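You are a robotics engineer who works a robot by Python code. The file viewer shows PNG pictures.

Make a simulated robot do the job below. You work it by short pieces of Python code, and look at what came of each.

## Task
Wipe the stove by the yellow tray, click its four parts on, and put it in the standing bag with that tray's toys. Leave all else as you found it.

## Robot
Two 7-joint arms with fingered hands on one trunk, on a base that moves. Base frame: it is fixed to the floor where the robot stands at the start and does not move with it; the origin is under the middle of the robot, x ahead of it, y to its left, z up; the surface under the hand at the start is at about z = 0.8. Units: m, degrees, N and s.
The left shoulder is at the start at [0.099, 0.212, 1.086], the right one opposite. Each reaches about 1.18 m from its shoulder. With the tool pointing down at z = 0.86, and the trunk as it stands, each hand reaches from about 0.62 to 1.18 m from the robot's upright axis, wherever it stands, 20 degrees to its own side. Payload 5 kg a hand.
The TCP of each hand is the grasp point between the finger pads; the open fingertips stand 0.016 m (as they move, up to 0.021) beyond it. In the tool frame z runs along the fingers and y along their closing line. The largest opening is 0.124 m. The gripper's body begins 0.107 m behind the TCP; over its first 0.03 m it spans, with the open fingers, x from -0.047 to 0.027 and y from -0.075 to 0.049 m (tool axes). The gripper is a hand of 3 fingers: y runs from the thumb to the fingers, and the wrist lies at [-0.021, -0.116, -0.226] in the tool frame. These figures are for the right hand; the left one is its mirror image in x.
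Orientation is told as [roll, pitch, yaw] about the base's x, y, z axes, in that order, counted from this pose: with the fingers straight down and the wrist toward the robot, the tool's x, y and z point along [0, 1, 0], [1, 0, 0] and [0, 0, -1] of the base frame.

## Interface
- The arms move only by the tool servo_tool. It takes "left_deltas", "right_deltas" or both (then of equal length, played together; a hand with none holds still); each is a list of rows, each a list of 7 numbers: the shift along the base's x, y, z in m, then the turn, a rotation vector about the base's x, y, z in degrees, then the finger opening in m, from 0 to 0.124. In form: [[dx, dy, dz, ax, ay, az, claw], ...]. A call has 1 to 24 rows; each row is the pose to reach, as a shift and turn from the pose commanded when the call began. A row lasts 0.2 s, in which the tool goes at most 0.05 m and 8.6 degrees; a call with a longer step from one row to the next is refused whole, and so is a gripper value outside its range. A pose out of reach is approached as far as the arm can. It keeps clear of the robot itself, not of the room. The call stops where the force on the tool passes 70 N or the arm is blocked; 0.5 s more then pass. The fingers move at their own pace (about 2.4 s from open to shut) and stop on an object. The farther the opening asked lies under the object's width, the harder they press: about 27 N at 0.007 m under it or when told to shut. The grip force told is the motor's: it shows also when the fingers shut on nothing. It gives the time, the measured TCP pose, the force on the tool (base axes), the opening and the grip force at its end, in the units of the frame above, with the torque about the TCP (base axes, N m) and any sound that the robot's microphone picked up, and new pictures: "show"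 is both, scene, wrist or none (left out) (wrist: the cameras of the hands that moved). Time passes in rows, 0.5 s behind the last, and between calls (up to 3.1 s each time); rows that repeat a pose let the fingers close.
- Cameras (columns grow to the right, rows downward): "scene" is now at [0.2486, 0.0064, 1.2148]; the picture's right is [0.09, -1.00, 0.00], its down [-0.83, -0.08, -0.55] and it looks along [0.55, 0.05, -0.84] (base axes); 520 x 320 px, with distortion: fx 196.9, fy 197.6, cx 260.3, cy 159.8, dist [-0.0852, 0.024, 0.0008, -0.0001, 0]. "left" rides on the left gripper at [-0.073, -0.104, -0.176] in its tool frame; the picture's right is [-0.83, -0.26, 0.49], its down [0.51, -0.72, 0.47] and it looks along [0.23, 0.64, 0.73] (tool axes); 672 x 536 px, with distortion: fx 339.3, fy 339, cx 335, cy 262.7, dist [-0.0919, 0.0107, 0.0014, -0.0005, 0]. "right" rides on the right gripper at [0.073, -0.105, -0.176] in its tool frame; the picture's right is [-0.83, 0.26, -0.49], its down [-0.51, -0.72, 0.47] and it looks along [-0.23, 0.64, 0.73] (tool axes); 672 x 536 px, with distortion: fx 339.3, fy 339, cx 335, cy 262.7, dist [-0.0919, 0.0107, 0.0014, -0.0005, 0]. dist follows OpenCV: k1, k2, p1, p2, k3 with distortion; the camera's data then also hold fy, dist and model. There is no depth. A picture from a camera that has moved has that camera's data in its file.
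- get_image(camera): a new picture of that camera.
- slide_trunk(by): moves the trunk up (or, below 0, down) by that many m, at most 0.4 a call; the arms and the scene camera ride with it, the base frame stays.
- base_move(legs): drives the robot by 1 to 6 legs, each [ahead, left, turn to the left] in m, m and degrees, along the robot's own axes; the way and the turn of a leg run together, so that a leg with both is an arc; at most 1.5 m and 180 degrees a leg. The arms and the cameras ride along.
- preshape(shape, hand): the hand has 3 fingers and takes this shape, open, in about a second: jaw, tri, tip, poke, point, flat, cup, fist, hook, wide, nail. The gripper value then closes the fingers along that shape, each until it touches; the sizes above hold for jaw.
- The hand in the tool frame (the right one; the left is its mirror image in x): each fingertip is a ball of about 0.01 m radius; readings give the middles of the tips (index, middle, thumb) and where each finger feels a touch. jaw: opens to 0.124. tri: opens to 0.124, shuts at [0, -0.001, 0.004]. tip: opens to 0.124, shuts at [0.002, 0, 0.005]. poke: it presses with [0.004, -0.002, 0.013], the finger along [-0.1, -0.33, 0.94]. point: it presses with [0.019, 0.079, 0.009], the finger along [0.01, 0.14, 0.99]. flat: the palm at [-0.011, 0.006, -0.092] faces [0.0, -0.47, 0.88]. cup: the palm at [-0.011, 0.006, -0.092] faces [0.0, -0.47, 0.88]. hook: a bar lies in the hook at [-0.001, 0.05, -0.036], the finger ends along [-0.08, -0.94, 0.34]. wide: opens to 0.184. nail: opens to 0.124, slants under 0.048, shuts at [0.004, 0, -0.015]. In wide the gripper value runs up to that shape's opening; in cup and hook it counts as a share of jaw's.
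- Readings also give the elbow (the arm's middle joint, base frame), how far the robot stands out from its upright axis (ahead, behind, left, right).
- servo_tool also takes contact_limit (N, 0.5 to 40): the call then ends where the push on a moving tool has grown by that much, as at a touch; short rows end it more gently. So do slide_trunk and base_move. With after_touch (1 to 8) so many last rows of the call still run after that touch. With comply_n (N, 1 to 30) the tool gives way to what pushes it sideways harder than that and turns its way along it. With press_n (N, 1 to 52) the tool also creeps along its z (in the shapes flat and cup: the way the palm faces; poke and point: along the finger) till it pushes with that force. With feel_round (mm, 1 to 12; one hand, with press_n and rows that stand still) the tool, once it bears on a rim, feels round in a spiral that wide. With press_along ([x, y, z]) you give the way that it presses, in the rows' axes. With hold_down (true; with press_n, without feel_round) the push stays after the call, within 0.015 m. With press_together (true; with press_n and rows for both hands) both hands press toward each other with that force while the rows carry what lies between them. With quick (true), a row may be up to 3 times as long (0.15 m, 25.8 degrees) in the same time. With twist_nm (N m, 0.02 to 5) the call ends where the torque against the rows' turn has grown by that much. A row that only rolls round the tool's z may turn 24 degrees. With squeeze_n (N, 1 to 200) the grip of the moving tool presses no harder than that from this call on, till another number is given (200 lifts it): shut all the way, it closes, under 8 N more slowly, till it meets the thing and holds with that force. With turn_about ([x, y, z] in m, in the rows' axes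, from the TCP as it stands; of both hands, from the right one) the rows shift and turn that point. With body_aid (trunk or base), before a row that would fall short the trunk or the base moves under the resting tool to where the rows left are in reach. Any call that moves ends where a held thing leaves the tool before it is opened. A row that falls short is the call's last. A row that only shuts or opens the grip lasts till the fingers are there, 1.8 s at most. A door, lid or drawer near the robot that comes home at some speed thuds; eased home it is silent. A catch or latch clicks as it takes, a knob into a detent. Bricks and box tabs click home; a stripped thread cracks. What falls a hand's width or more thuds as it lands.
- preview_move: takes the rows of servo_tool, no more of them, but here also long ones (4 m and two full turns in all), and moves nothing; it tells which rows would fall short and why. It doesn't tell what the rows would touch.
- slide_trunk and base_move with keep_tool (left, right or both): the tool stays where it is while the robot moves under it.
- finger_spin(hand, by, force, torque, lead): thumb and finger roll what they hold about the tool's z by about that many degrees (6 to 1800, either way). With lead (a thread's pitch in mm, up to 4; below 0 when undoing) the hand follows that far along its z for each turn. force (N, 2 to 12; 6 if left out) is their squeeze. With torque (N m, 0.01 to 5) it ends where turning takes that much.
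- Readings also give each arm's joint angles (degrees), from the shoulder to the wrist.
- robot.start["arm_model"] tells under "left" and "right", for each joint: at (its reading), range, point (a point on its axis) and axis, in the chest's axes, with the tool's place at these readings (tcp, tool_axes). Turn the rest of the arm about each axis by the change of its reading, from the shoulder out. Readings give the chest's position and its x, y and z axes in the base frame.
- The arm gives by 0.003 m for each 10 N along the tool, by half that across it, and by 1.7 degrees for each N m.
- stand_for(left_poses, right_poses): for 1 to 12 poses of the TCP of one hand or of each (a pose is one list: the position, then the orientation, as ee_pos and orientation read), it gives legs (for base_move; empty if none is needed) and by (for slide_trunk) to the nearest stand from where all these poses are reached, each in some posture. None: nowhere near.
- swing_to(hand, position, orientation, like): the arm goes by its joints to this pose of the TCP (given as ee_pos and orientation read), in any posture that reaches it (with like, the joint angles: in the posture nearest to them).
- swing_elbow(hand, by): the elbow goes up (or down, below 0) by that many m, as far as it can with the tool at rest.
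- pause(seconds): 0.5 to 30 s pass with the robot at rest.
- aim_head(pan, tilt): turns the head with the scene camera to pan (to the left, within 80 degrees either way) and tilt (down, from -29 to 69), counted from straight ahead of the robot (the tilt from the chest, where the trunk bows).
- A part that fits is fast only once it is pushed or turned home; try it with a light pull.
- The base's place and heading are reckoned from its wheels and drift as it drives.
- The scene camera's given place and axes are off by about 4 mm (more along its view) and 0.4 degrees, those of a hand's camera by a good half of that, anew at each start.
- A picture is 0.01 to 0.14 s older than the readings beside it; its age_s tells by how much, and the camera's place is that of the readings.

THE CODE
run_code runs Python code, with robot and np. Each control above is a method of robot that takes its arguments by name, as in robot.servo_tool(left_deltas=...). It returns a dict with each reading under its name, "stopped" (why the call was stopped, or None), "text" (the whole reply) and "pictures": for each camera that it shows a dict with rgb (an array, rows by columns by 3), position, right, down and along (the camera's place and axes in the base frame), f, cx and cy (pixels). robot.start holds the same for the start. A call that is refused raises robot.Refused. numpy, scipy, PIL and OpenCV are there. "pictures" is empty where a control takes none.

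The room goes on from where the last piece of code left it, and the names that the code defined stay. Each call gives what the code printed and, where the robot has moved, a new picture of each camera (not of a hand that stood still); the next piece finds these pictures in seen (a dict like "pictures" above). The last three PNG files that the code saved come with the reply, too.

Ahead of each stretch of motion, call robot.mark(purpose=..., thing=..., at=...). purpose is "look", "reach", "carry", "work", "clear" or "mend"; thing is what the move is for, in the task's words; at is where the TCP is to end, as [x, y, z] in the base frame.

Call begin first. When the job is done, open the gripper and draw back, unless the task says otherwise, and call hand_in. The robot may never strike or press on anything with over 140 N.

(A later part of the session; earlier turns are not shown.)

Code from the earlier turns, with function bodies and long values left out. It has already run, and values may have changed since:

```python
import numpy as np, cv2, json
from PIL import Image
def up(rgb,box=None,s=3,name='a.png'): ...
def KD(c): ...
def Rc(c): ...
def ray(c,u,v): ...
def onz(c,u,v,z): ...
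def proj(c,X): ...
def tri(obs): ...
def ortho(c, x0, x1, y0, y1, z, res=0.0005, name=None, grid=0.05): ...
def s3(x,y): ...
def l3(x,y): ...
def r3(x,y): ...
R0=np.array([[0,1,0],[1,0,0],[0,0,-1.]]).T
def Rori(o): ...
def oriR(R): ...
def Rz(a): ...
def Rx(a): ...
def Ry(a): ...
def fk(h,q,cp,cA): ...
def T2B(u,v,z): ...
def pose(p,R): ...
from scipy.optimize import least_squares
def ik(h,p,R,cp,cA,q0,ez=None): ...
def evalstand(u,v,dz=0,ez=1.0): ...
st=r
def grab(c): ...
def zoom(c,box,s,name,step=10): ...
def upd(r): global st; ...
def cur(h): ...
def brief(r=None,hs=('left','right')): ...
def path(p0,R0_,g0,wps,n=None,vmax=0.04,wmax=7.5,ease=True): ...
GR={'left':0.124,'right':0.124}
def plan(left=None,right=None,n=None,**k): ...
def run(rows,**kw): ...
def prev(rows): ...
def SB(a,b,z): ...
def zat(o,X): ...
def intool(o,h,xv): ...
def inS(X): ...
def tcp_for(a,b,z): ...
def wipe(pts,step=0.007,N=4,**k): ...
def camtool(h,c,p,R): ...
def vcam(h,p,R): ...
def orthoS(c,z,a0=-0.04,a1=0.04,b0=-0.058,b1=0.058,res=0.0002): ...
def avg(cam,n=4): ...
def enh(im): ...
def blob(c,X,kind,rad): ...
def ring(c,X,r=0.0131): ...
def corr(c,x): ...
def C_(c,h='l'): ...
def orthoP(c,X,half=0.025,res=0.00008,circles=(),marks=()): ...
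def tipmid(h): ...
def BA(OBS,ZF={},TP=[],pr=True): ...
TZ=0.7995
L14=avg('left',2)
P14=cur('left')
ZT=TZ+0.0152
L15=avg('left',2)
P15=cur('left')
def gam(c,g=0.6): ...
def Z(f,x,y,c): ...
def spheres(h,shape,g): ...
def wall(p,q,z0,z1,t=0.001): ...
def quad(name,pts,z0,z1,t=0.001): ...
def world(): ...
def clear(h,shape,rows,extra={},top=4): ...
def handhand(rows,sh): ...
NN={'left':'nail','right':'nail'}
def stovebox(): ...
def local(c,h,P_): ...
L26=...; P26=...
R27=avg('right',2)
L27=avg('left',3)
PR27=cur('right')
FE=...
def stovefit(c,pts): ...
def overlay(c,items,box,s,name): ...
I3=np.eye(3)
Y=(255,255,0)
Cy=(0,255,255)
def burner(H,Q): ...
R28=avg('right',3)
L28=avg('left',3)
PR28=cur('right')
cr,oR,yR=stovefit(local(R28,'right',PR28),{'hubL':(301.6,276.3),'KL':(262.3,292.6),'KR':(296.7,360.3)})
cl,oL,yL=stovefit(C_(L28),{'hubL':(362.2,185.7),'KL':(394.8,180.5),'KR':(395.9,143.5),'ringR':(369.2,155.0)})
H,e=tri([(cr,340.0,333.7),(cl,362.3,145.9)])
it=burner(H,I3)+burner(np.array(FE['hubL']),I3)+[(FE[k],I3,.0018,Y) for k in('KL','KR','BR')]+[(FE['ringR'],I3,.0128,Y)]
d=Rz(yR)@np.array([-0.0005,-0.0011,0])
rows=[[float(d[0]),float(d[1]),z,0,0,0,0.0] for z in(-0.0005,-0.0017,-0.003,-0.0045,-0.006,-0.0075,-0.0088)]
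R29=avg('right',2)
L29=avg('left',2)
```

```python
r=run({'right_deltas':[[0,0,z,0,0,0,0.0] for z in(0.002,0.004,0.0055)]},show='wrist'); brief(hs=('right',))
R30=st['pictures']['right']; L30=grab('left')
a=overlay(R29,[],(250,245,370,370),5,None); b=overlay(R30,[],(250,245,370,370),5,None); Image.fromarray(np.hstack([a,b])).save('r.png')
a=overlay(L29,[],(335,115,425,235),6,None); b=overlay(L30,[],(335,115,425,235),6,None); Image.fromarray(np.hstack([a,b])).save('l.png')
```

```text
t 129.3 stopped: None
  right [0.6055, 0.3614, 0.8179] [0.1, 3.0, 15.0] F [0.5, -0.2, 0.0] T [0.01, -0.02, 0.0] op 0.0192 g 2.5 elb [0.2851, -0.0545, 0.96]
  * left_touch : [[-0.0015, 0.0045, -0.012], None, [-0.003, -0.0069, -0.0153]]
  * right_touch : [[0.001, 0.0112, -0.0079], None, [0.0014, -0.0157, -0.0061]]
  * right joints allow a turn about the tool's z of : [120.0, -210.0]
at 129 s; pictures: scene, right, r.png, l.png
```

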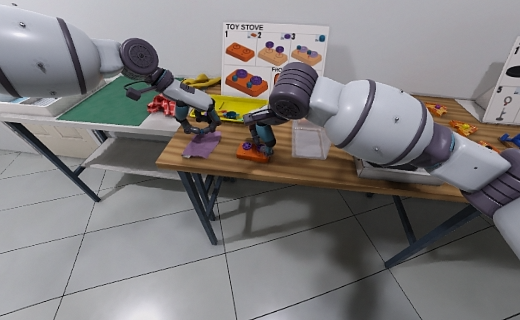

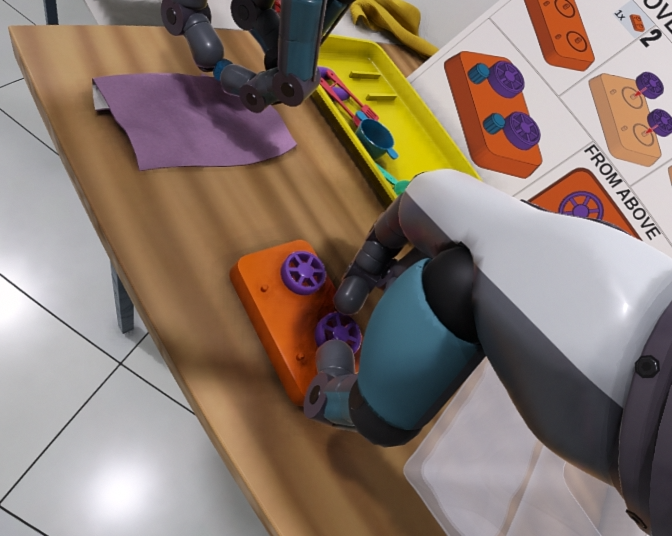

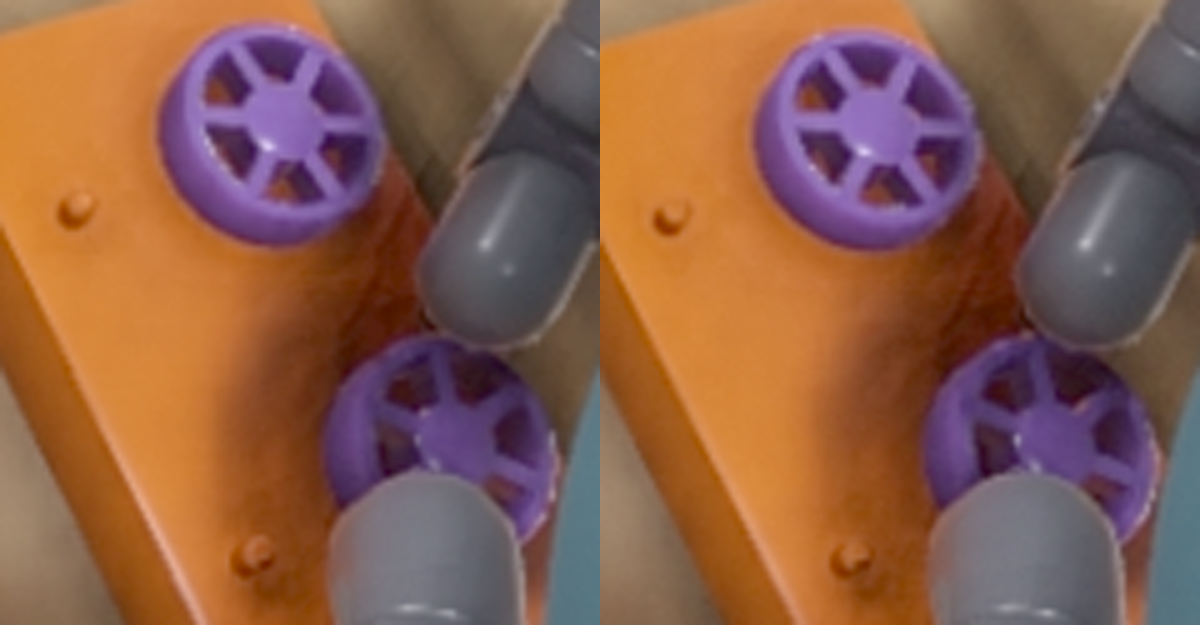

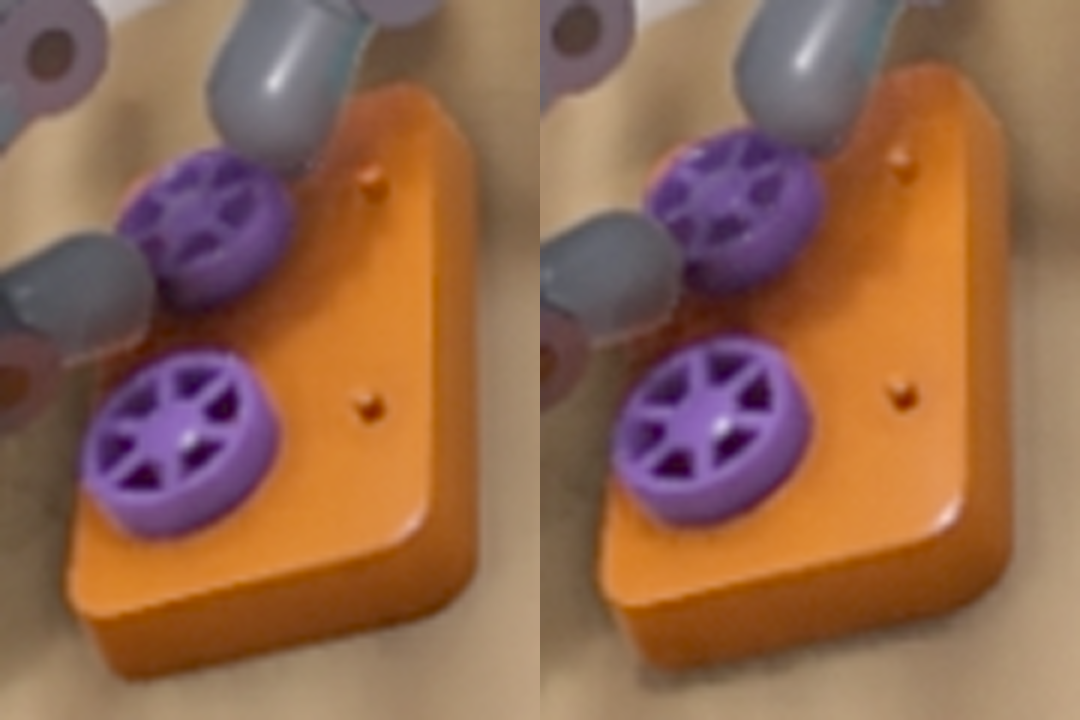

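```python
robot.mark(purpose="clear", thing="second burner", at=[0.606,0.362,0.835])
r=run({'right_deltas':[[0,0,-0.0025,0,0,0,0.0],[0,0,-0.0042,0,0,0,0.0],[0,0,-0.0042,0,0,0,0.034],[0,0,-0.0042,0,0,0,0.034],[0,0,0.002,0,0,0,0.034],[0,0,0.018,0,0,0,0.034]]}); brief(hs=('right',))
Lq=grab('left')
X=onz(local(L26,'left',P26),320.7,329.5,P26[0][2]+0.0157); knT=P26[1].T@(X-P26[0]); print('knob top in tool',knT)
pR,RR=cur('right'); pL,RL=cur('left')
K2=np.array([0.628,-0.228,0]); Rk2=Rz(-19)@R0
rr=path(pR,RR,GR['right'],[(np.array([0.59,0.345,0.92]),Rz(8)@R0,0.034),(np.array([0.585,0.22,0.96]),Rz(0)@R0,0.034),(np.array([0.60,-0.08,0.95]),Rk2,0.034),(K2+[-0.008,0,0.89],Rk2,0.034),(K2+[-0.008,0,0.865],Rk2,0.034)],vmax=0.042)
RKi=Rz(-113)@R0
KLw=np.r_[oL[:2],0]+Rz(yL)@np.array([-0.019,0.0228,0])
tl=KLw-(RKi@knT)*[1,1,0]+[0,0,0.823]
lr=path(pL,RL,0.0,[(tl+[0.01,0.02,0.025],Rz(-108)@R0,0.0),(tl,RKi,0.0)],vmax=0.02)
N=len(rr); print(N,len(lr))
rows={'right_deltas':rr,'left_deltas':[[0,0,0,0,0,0,0.0]]*(N-len(lr))+lr}
prev(rows); clear('right','nail',rows,stovebox()); clear('left','nail',rows,stovebox()); handhand(rows,NN)
```

```text
t 131.8 stopped: None
  right [0.6057, 0.362, 0.837] [0.1, 3.0, 15.0] F [-0.3, -0.2, 0.3] T [-0.02, 0.0, 0.01] op 0.0346 g 0.0 elb [0.2875, -0.0544, 0.961]
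  * left_touch : [[-0.0015, 0.0045, -0.0121], None, [-0.0017, -0.0069, -0.0155]]
  * right joints allow a turn about the tool's z of : [150.0, -210.0]
knob top in tool [-0.0035 -0.0024 -0.0157]
20 10
20 rows: every row is in reach
left fingertips at the last pose, as now bent (base frame): [[0.587, 0.404, 0.838], [0.61, 0.409, 0.894], [0.6, 0.428, 0.839]]
right fingertips at the last pose, as now bent (base frame): [[0.647, -0.233, 0.878], [0.612, -0.239, 0.921], [0.594, -0.216, 0.88]]
right clearance [('burnerL', (0.028, 'itip', 0)), ('stove', (0.0321, 'itip', 0)), ('bag0', (0.0418, 'ttip', 4)), ('bag3', (0.0418, 'ttip', 4))]
left clearance [('burnerL', (0.0105, 'ttip', 19)), ('stove', (0.0113, 'ttip', 19)), ('tray3', (0.0845, 'mPIP', 9)), ('bag3', (0.0849, 'iPIP', 19))]
hand-hand (0.074, 'iPIP', 'iPIP', 0)
at 132 s; pictures: scene, right
```

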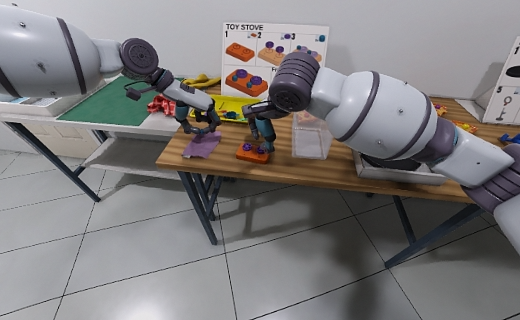

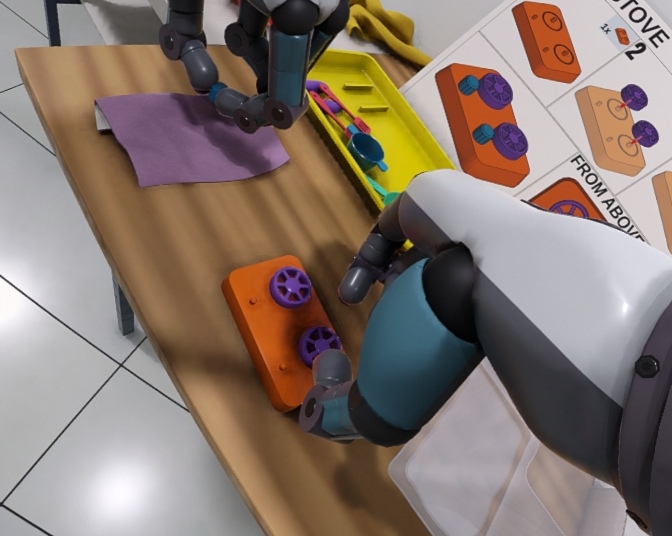

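```python
robot.mark(purpose="carry", thing="knob", at=[float(x) for x in tl])
r=run(rows,show='both'); brief()
R31=avg('right',2); L31=avg('left',3); PR31=cur('right'); PL31=cur('left')
zoom(gam(L31),(250,240,400,390),7,'l.png');
zoom(gam(R31),(200,220,420,460),4,'r.png');
```

```text
t 136.3 stopped: None
  left [0.5963, 0.4109, 0.8218] [0.0, 0.1, -112.8] F [-0.5, -0.5, -0.4] T [0.01, -0.01, 0.0] op 0.0059 g 5.4 elb [0.4928, 0.8927, 1.1839]
  right [0.6201, -0.2298, 0.8655] [-0.1, -0.1, -18.6] F [0.1, 0.4, 0.6] T [0.05, -0.01, 0.01] op 0.0339 g 0.1 elb [0.0666, -0.1926, 1.0161]
  * left_touch : [[-0.0019, 0.0046, -0.0118], None, [-0.0019, -0.0065, -0.0153]]
  * left joints allow a turn about the tool's z of : [80.0, -30.0]
  * right joints allow a turn about the tool's z of : [160.0, -110.0]
at 136 s; pictures: scene, right, left, l.png, r.png
```

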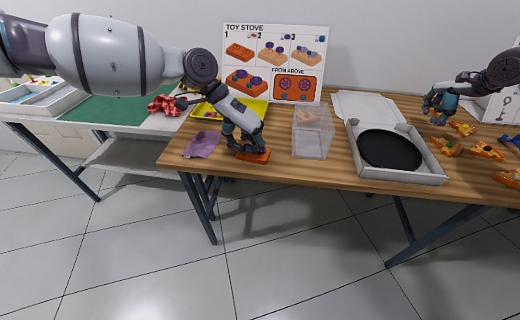

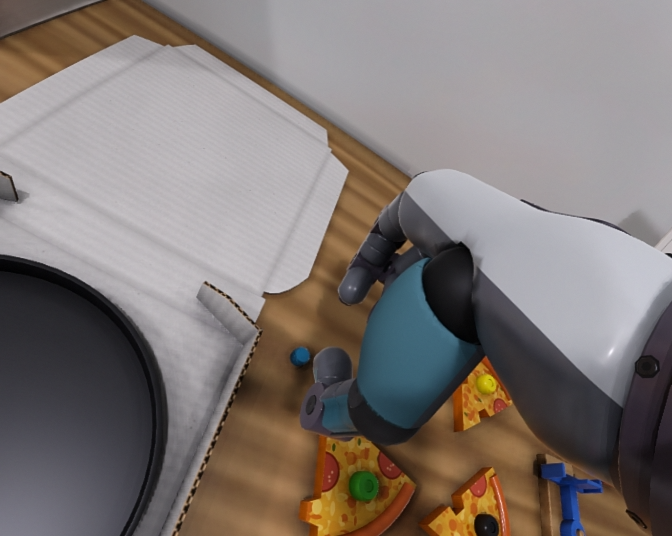

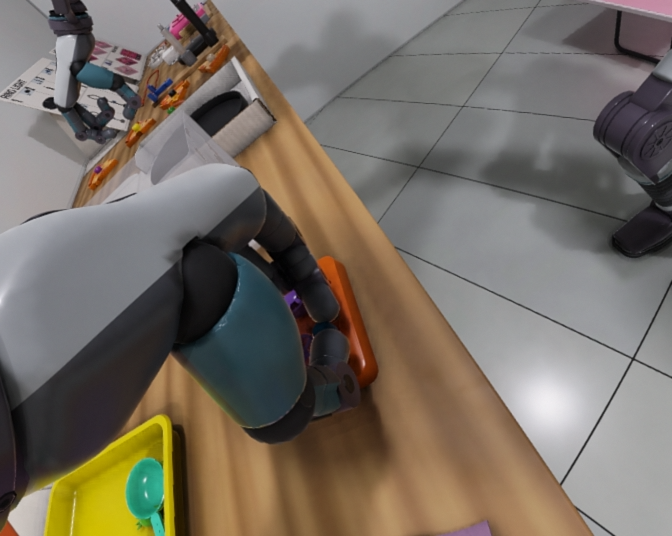

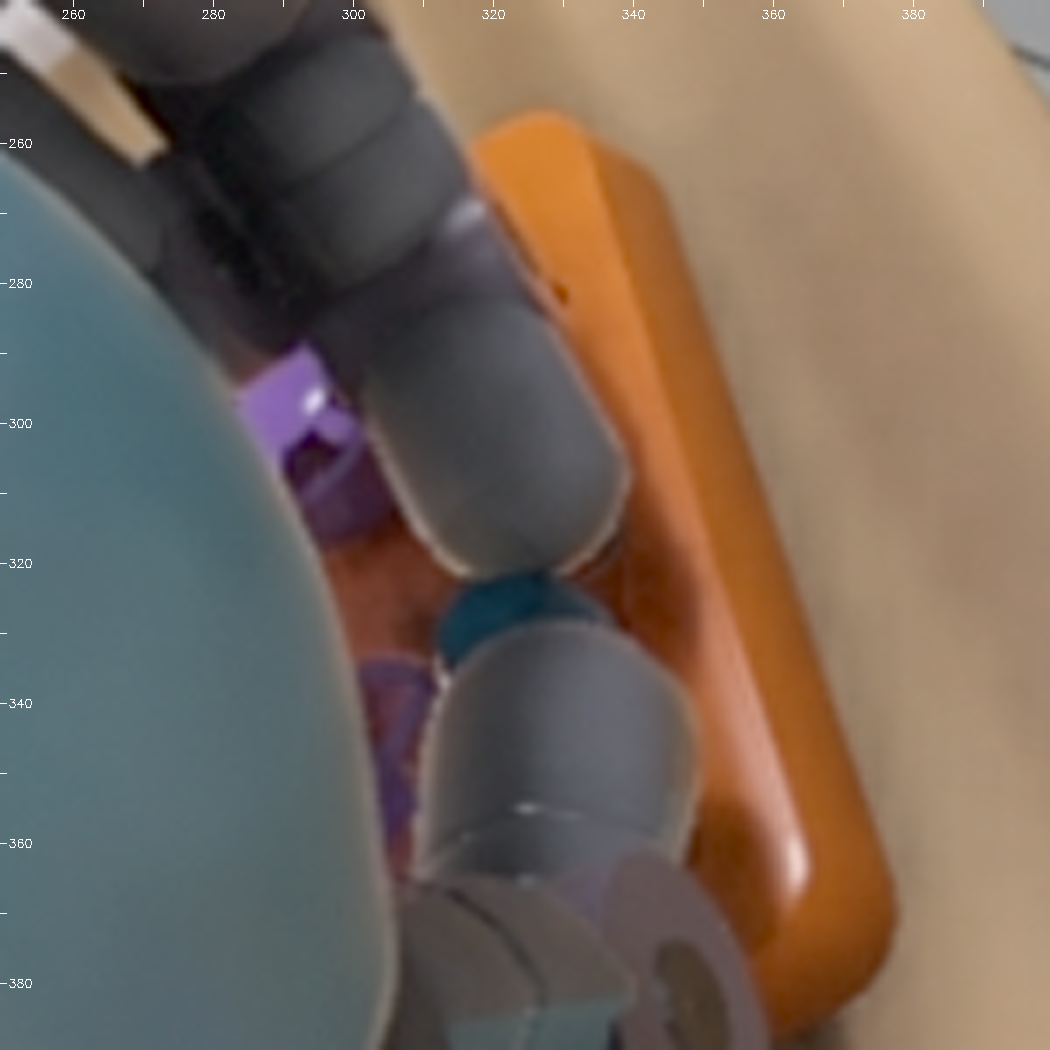

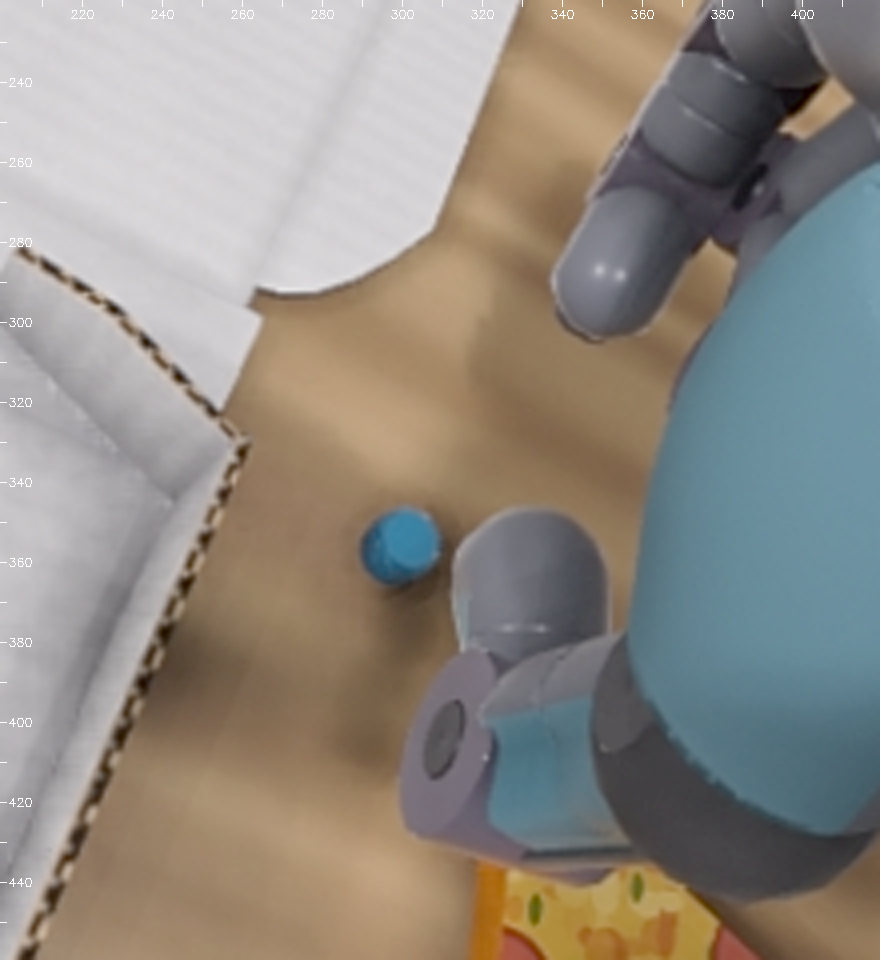

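```python
from scipy.spatial import ConvexHull
def outline(v):
    a0,a1,hb,rc=v; P_=[]
    for (ca,cb,t0) in((a1-rc,hb-rc,0),(a0+rc,hb-rc,90),(a0+rc,-hb+rc,180),(a1-rc,-hb+rc,270)):
        for t in np.radians(np.linspace(t0,t0+90,10)): P_.append((ca+rc*np.cos(t),cb+rc*np.sin(t)))
    P_=np.array(P_); return np.vstack([np.c_[P_,np.full(len(P_),-0.0004)],np.c_[P_,np.full(len(P_),-0.0150)]])
def edgepts(c,box):
    x0,y0,x1,y1=box; s=4; im=cv2.resize(c['rgb'][y0:y1,x0:x1],None,fx=s,fy=s,interpolation=cv2.INTER_CUBIC).astype(float)
    R_,G_,B_=im[...,0],im[...,1],im[...,2]; q=(R_-G_)/(R_+G_+5)
    m=((q>0.27)&(B_<G_)).astype(np.uint8); tab=((q<0.22)&(q>0.1)&(B_<G_*0.85)&(R_>50)).astype(np.uint8)
    n,lab,stt,_=cv2.connectedComponentsWithStats(m); m=(lab==1+np.argmax(stt[1:,4])).astype(np.uint8)
    cn=max(cv2.findContours(m,cv2.RETR_EXTERNAL,cv2.CHAIN_APPROX_NONE)[0],key=len)[:,0,:]
    near=cv2.boxFilter(tab.astype(np.float32),-1,(25,25))
    cn=cn[near[cn[:,1],cn[:,0]]>0.3][::4]
    return (cn+.5)/s-.5+[x0,y0]
def hulld(uv,pts):
    h=ConvexHull(uv); return (pts@h.equations[:,:2].T+h.equations[:,2]).max(1)
def W_(v,Pts): return np.r_[v[:2],ZT]+(Rz(v[2])@np.atleast_2d(Pts).T).T
cal_views=[(local(L26,'left',P26),{'hubL':(385.5,245.3),'KL':(429.5,245.0),'KR':(436.3,187.5),'BR':(398.8,194.0)},(340,150,480,310))]
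zoom(gam(L26),(350,155,470,305),7,'s.png');
E31=edgepts(L31,(310,245,390,395)); im=overlay(L31,[],(250,240,400,390),7,None)
for u,v in E31: cv2.circle(im,(int((u-250+.5)*7),int((v-240+.5)*7)),1,(0,255,0),-1)
Image.fromarray(im).save('l.png')
```

```text
at 136 s; pictures: s.png, l.png
```

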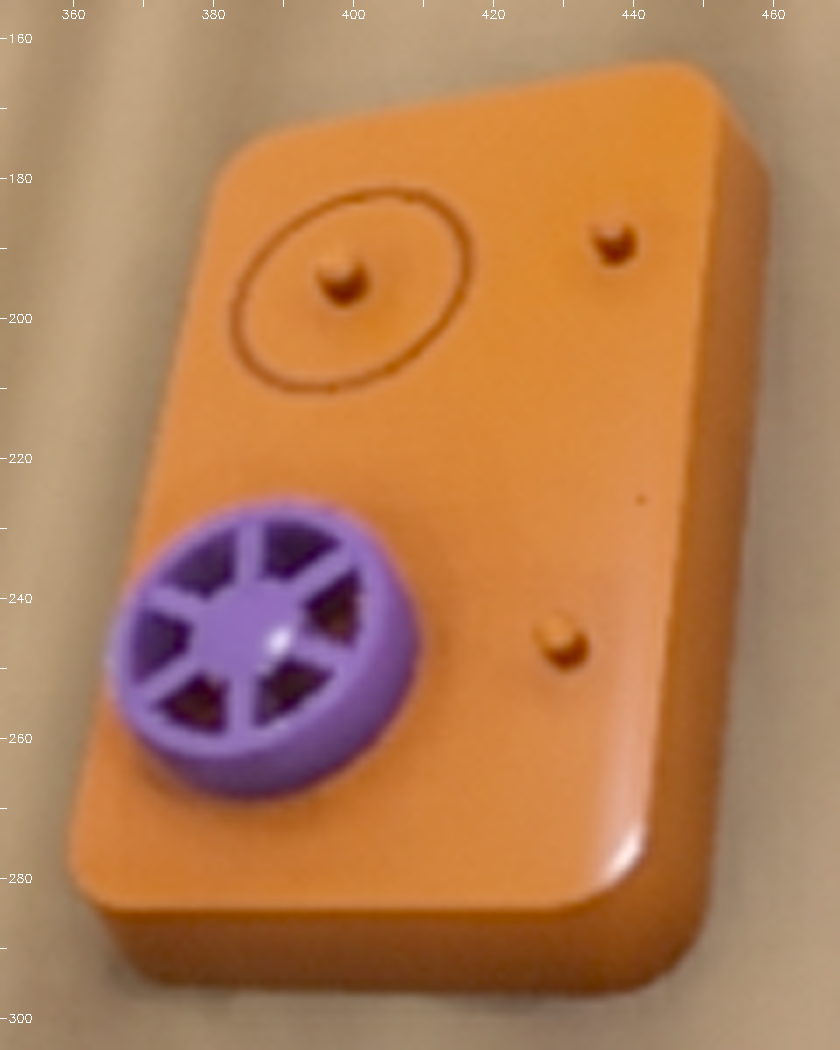

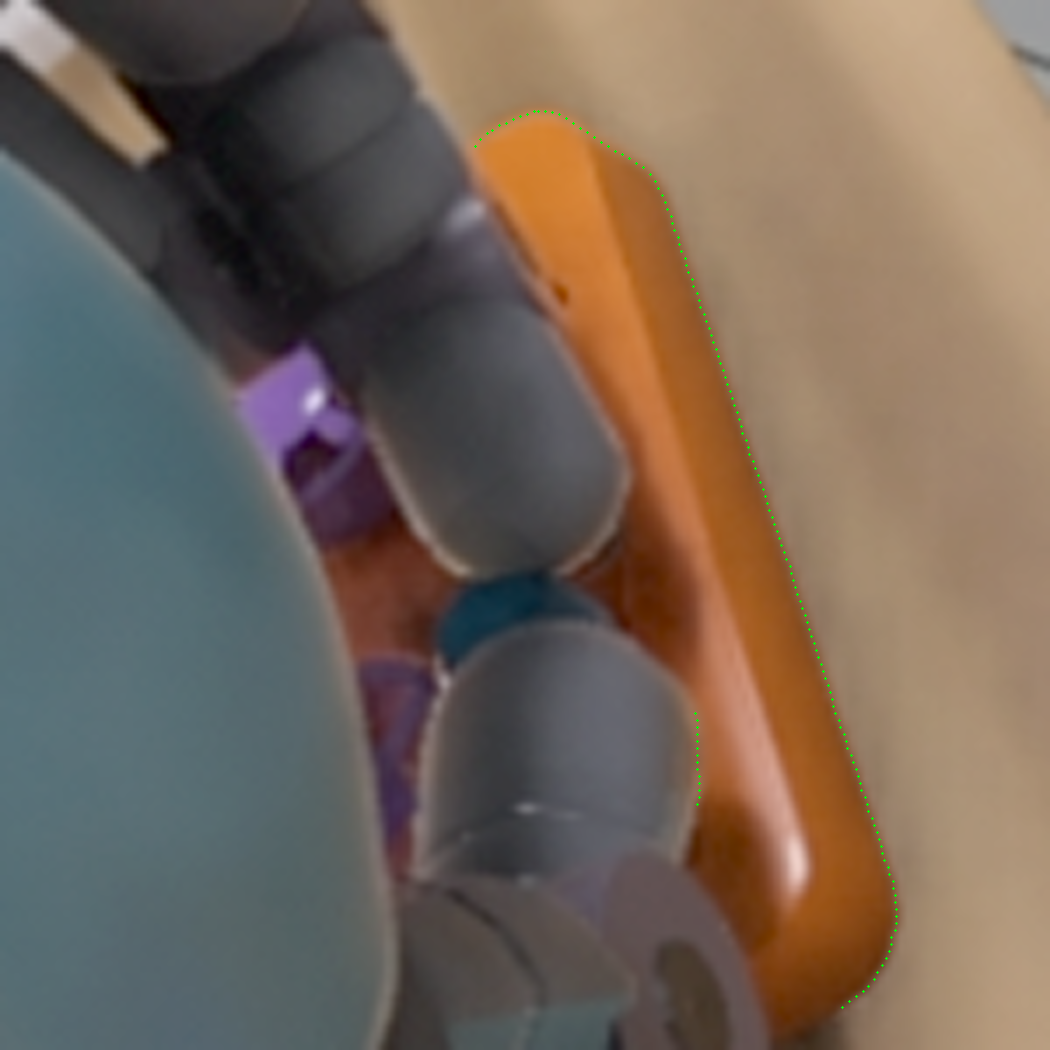

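```python
c26=local(L26,'left',P26); pts26={'hubL':(384.6,244.6),'KL':(428.7,245.0),'KR':(436.5,187.3),'BR':(397.6,192.8),'ringR':(399.6,196.0)}
E26=edgepts(L26,(350,155,470,305))
def f(v):
    e=[proj(c26,W_(v[:3],FE[k]))[0]-uv for k,uv in pts26.items()]
    return np.r_[np.concatenate(e),0.3*hulld(proj(c26,W_(v[:3],outline(v[3:]))),E26)]
s=least_squares(f,[.6016,.3858,-23.4,-.028,.028,.048,.008],x_scale=[.001,.001,1,.001,.001,.001,.001],loss='soft_l1'); SH=s.x[3:]; print(s.x,f(s.x)[:10].round(1),np.abs(f(s.x)[10:]).mean()/.3)
def stovefit2(c,E,pts={},v0=(.6016,.3858,-23.4)):
    def f(v):
        e=[proj(c,W_(v,FE[k]))[0]-uv for k,uv in pts.items()]+[0.3*hulld(proj(c,W_(v,outline(SH))),E)]
        return np.concatenate(e)
    s=least_squares(f,v0,x_scale=[.001,.001,1],loss='cauchy',f_scale=.4); v=s.x; print('stove',v,np.median(np.abs(f(v)))/.3,f(v)[:2*len(pts)].round(1))
    o=np.r_[v[:2],ZT]; Q=Rz(v[2]); d=dict(c); d['position']=Q.T@(c['position']-o); d['right'],d['down'],d['along']=(Q.T@Rc(c)).T
    return d,o,v[2]
c31=local(L31,'left',PL31)
cl,oL,yL=stovefit2(c31,E31)
def knob(H,Q): return [(H,Q,.0062,Y),(H-Q[:,2]*.011,Q,.0062,Cy)]
H=onz(cl,320.9,330.2,PL31[0][2]+0.0157-ZT); print('knob top',H,'need',np.array(FE['KL'])-H)
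it=knob(H,I3)+burner(np.array(FE['hubL']),I3)+burner(np.array(FE['hubR']),I3)+[(FE[k],I3,.0018,Y) for k in('KL','KR','KRb')]
im=overlay(cl,it,(250,240,400,390),7,None)
uv=(proj(cl,outline(SH))-[250,240]+.5)*7
for k in(0,1): cv2.polylines(im,[np.round(uv[k*40:k*40+40]).astype(np.int32)],True,(0,255,0),1)
Image.fromarray(im).save('l.png')
overlay(c26,knob(P26[0]+P26[1]@knT,I3),(290,300,360,360),12,'s.png');
```

```text
[  0.6014   0.3865 -22.7929  -0.0291   0.0292   0.0488   0.0093] [ 0.1  1.   0.6  0.7  0.2  0.5 -0.4  0.7 -0.3  1. ] 0.23356148678644229
stove [  0.5992   0.3887 -24.5012] 0.12161628027706683 []
knob top [-0.0154  0.0217  0.0228] need [-0.0036  0.0011 -0.0186]
at 136 s; pictures: l.png, s.png
```

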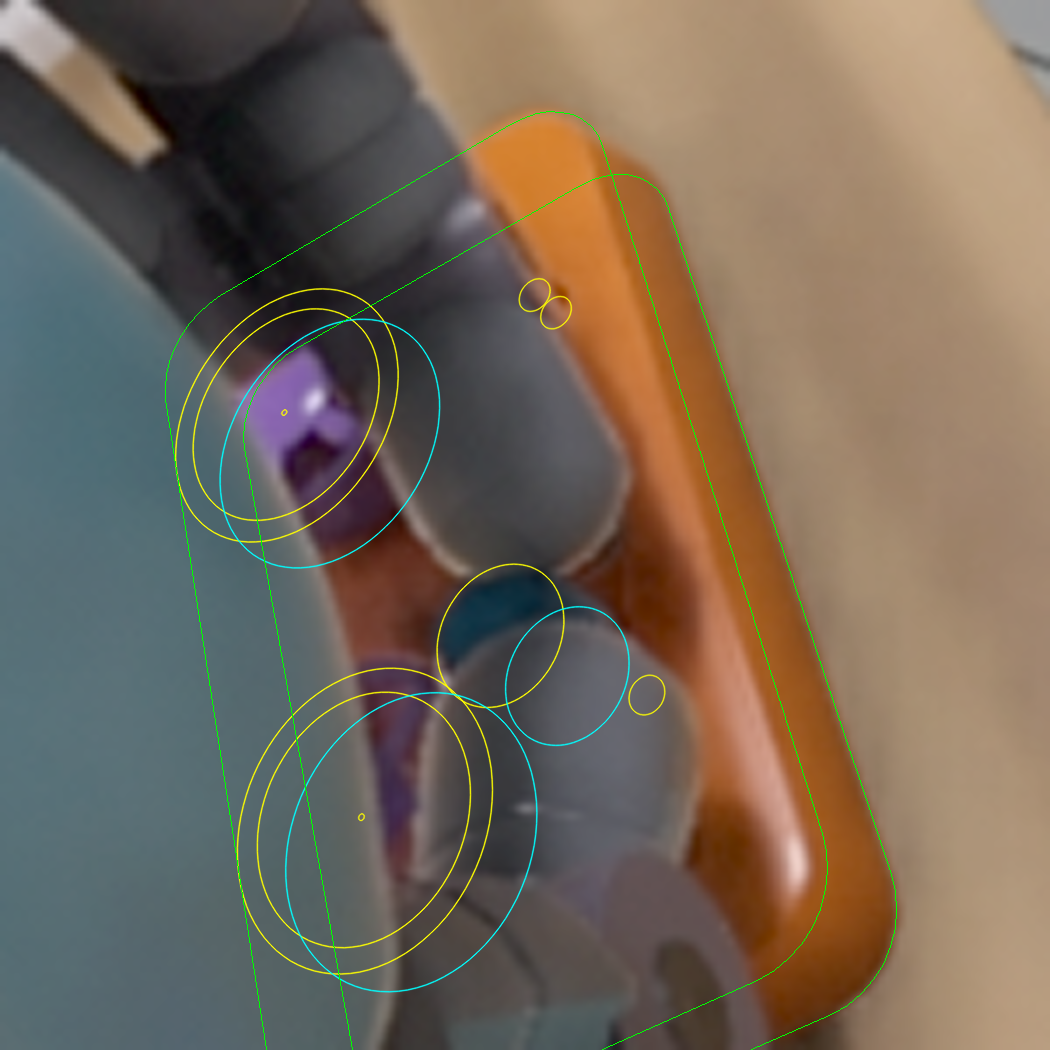

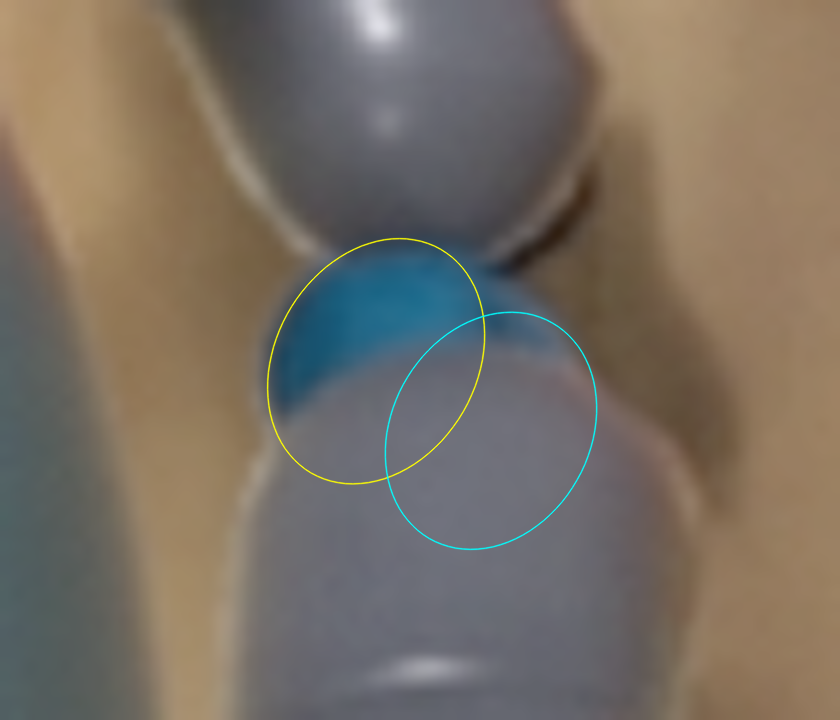

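```python
V=[(c26,pts26,(350,155,470,305)),
(local(L14,'left',P14),{'KL':(380.8,320.4),'KR':(358.6,266.3)},(320,235,420,345)),
(local(L15,'left',P15),{'KL':(373.9,316.3),'KR':(352.3,261.8)},(315,230,410,345)),
(C_(L27),{'hubL':(362.2,185.7),'KL':(394.8,180.5),'KR':(395.7,143.5),'BR':(368.3,152.2),'ringR':(369.2,155.0)},(335,120,425,235)),
(local(R27,'right',PR27),{'hubL':(299.5,271.3),'KL':(261.0,286.5),'KR':(294.0,351.8)},(220,235,330,410)),
(local(R28,'right',PR28),{'hubL':(301.6,276.3),'KL':(262.3,292.6),'KR':(296.7,360.3)},(220,235,330,420))]
EE=[edgepts(c,b) for c,_,b in V]
def FEm(g):
    aB,aK,hb,hp=g
    return {'hubL':(aB,hb,0.0076),'hubR':(aB,-hb,0.0076),'KL':(aK,hb,hp),'KR':(aK,-hb,hp),'BR':(aB,-hb,hp),'ringR':(aB,-hb,0),'KLb':(aK,hb,0),'KRb':(aK,-hb,0),'knobL':(aK,hb,0.011)}
def outline2(v):
    o=outline([-v[0],v[0],v[1],v[2]]); o[40:,2]=-v[3]; o[:40,2]=-0.0003; return o
def Wz(v,Pts): return W_(v[:3],Pts)+[0,0,v[3]]
def f(x):
    F=FEm(x[:4]); e=[[(x[3]-.0042)/.0004,(x[7]-.015)/.0005]]
    for i,((c,pts,_),E) in enumerate(zip(V,EE)):
        v=x[8+4*i:12+4*i]
        e+=[(proj(c,Wz(v,F[k]))[0]-uv)/.5 for k,uv in pts.items()]+[0.5*hulld(proj(c,Wz(v,outline2(x[4:8]))),E),[v[3]/.0015]]
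    return np.concatenate(e)
x0=np.r_[.0098,-.019,.0228,.0042,.029,.0485,.008,.015,np.tile([.602,.386,-23,0],len(V))]
s=least_squares(f,x0,x_scale=np.r_[np.full(8,.001),np.tile([.001,.001,1,.001],len(V))],loss='cauchy',f_scale=.7); G=s.x[:8]; print(G*1000); print(s.x[8:].reshape(-1,4))
FE=FEm(G[:4]); OL=outline2(G[4:8])
def stovefit3(c,E,pts={},circ=[],zsig=.001,v0=(.6016,.3858,-23.4,0)):
    th=np.linspace(0,2*np.pi,60); U=np.stack([np.cos(th),np.sin(th),0*th],1)
    def f(v):
        e=[(proj(c,Wz(v,FE[k]))[0]-uv)/.5 for k,uv in pts.items()]+[hulld(proj(c,Wz(v,np.array(X)+U*r_)),np.array(uv))/.5 for X,r_,uv in circ]+[0.5*hulld(proj(c,Wz(v,OL)),E),[v[3]/zsig]]
        return np.concatenate(e)
    s=least_squares(f,v0,x_scale=[.001,.001,1,.001],loss='cauchy',f_scale=.7); v=s.x; print('stove',v,np.median(np.abs(f(v)))/.5,(f(v)[:2*len(pts)+sum(len(x[2]) for x in circ)]*.5).round(1))
    o=np.r_[v[:2],ZT+v[3]]; Q=Rz(v[2]); d=dict(c); d['position']=Q.T@(c['position']-o); d['right'],d['down'],d['along']=(Q.T@Rc(c)).T
    return d,o,v[2]
def show(cl,it,box,sc,name):
    im=overlay(cl,it,box,sc,None); uv=(proj(cl,OL)-box[:2]+.5)*sc
    for k in(0,1): cv2.polylines(im,[np.round(uv[k*40:k*40+40]).astype(np.int32)],True,(0,255,0),1)
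    Image.fromarray(im).save(name)
circ=[(FE['hubL'],.0143,[(305,332.8)]),(np.array(FE['hubR'])-[0,0,.0076],.0143,[(298,316.8),(303,315.2)]),(FE['KRb'],.002,[(330.6,281.3)])]
for zs in(.0003,.0015):
    cl,oL,yL=stovefit3(c31,E31,{},circ,zs)
    H=onz(cl,320.7,330.4,PL31[0][2]+0.0157-oL[2]); print('knob top',H,'need',np.array(FE['KL'])-H)
it=knob(H,I3)+burner(np.array(FE['hubL']),I3)+burner(np.array(FE['hubR']),I3)+[(FE[k],I3,.0018,Y) for k in('KL','KR','KRb')]
show(cl,it,(250,240,400,390),7,'l.png')
```

```text
[  9.5123 -18.9521  22.961    4.3598  29.1227  48.5319   8.3814  15.2425]
[[  0.6016   0.3865 -22.7982  -0.0001]
 [  0.6008   0.389  -22.7059  -0.0007]
 [  0.602    0.3871 -22.7756  -0.0005]
 [  0.602    0.3894 -23.232    0.0027]
 [  0.6051   0.3886 -23.2167   0.0011]
 [  0.603    0.3864 -23.1037   0.0004]]
stove [  0.5992   0.3884 -24.5399   0.    ] 0.12073602344236178 [ 1.4 -2.  -0.6  0.4]
knob top [-0.0154  0.0221  0.0228] need [-0.0035  0.0009 -0.0184]
stove [  0.5992   0.3885 -24.5401   0.0001] 0.1197430672596056 [ 1.4 -2.  -0.6  0.4]
knob top [-0.0154  0.022   0.0227] need [-0.0036  0.001  -0.0183]
at 136 s; pictures: l.png
```

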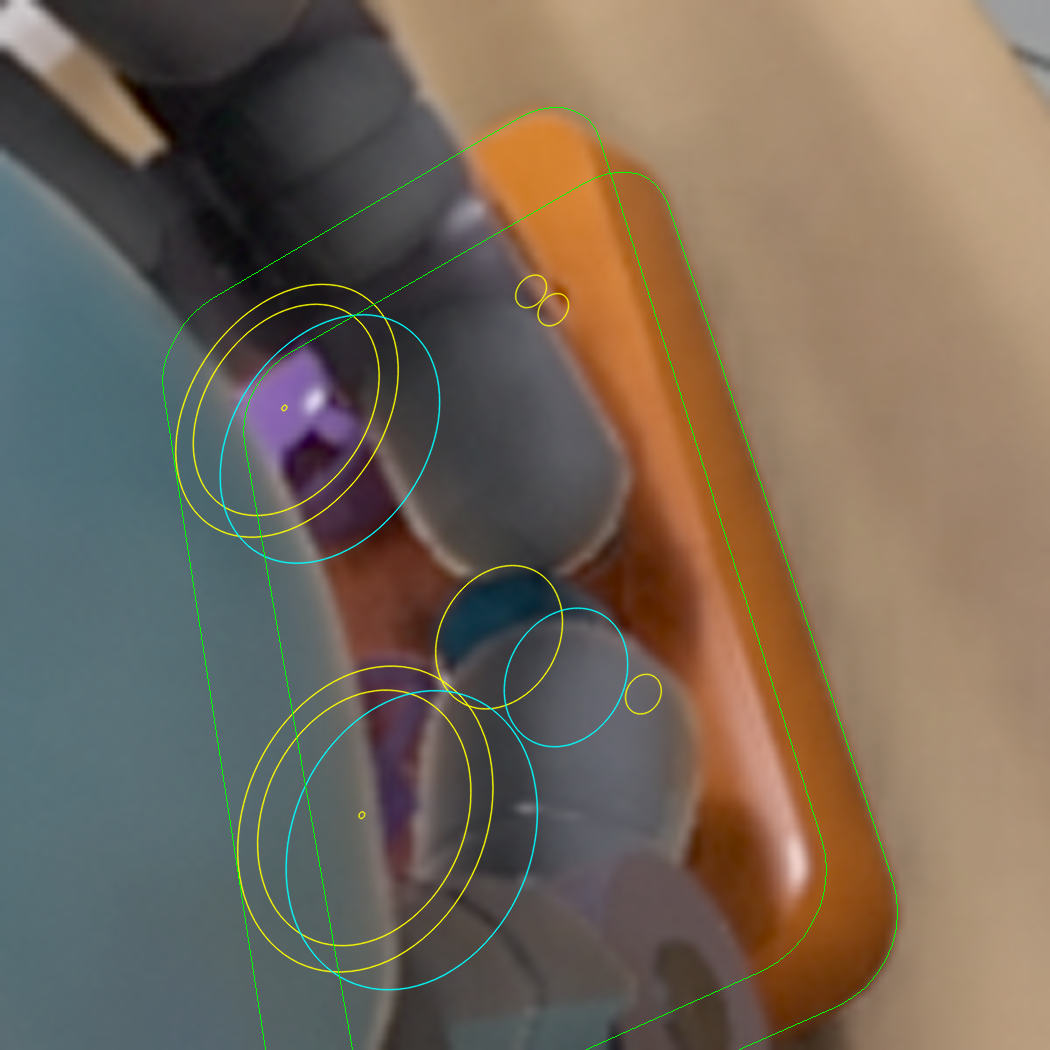

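```python
c=local(R31,'right',PR31); K2=onz(c,302.3,353.6,TZ-0.001+.011); print('knob2',K2)
print('box corner',onz(c,261,330,0.84),onz(c,205,455,0.84),'slice',onz(c,320,436,0.812),onz(c,375,440,0.812),'lid',onz(c,262,292,0.803),onz(c,309,277,0.803))
pR,RR=cur('right'); Rk2=Rz(-19)@R0
tr=K2*[1,1,0]-Rk2@np.array([0.004,-0.0012,0])+[0,0,0.812]
rr=path(pR,RR,GR['right'],[(tr+[0,0,0.02],Rk2,0.03),(tr,Rk2,0.028)],n=5)
d=Rz(yL)@np.array([-0.0034,0.0003,0])
lr=[[float(d[0]*t),float(d[1]*t),z,0,0,0,0.0] for t,z in((.3,-0.001),(.7,-0.0025),(1,-0.004),(1,-0.0053),(1,-0.0053))]
rows={'left_deltas':lr,'right_deltas':rr}; clear('right','nail',rows)
```

```text
knob2 [ 0.6243 -0.2315  0.8095]
box corner [ 0.6254 -0.1878  0.84  ] [ 0.5516 -0.1638  0.84  ] slice [ 0.5661 -0.2458  0.812 ] [ 0.5642 -0.2929  0.812 ] lid [ 0.6722 -0.1968  0.803 ] [ 0.6975 -0.2386  0.803 ]
right clearance [('pizzabox', (0.0354, 'tIP', 4)), ('bag1', (0.277, 'cam', 4)), ('bag2', (0.2842, 'cam', 4)), ('bag0', (0.2911, 'cam', 4))]
at 136 s; pictures: none, as the robot has not moved
```

```python
robot.mark(purpose="carry", thing="knob", at=[0.593,0.4125,0.8165])
r=run(rows,show='wrist'); brief()
R32=avg('right',2); L32=avg('left',4); PR32=cur('right'); PL32=cur('left')
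zoom(gam(R32),(280,270,400,400),6,'r.png');
E32=edgepts(L32,(310,240,395,395)); c32=local(L32,'left',PL32)
cl,oL,yL=stovefit3(c32,E32,{},[],.0005)
H=onz(cl,320.7,330.4,PL32[0][2]+0.0157-oL[2]); print('knob top',H,'need',np.array(FE['KL'])-H)
it=knob(H,I3)+burner(np.array(FE['hubL']),I3)+burner(np.array(FE['hubR']),I3)+[(FE[k],I3,.0018,Y) for k in('KL','KR','KRb')]
show(cl,it,(250,240,400,390),7,'l.png'); zoom(gam(L32,.5),(250,240,400,390),7,'s.png');
```

```text
t 137.7 stopped: None
  left [0.5937, 0.4137, 0.8186] [0.0, 0.1, -112.8] F [-0.3, -0.2, 0.1] T [0.04, 0.0, 0.02] op 0.0061 g 6.1 elb [0.4888, 0.8991, 1.1814]
  right [0.6239, -0.2331, 0.811] [0.0, -0.1, -19.4] F [-0.3, -0.7, -0.6] T [-0.01, -0.01, -0.02] op 0.0283 g 0.1 elb [0.0678, -0.1923, 0.9994]
  * left_touch : [[-0.0035, 0.0041, -0.0116], None, [-0.0008, -0.0071, -0.0125]]
  * left joints allow a turn about the tool's z of : [80.0, -30.0]
  * right joints allow a turn about the tool's z of : [160.0, -100.0]
stove [  0.5993   0.3882 -24.6484   0.    ] 0.11357227901149258 []
knob top [-0.0192  0.0236  0.0196] need [ 0.0002 -0.0007 -0.0152]
at 138 s; pictures: scene, right, left, r.png, l.png, s.png
```

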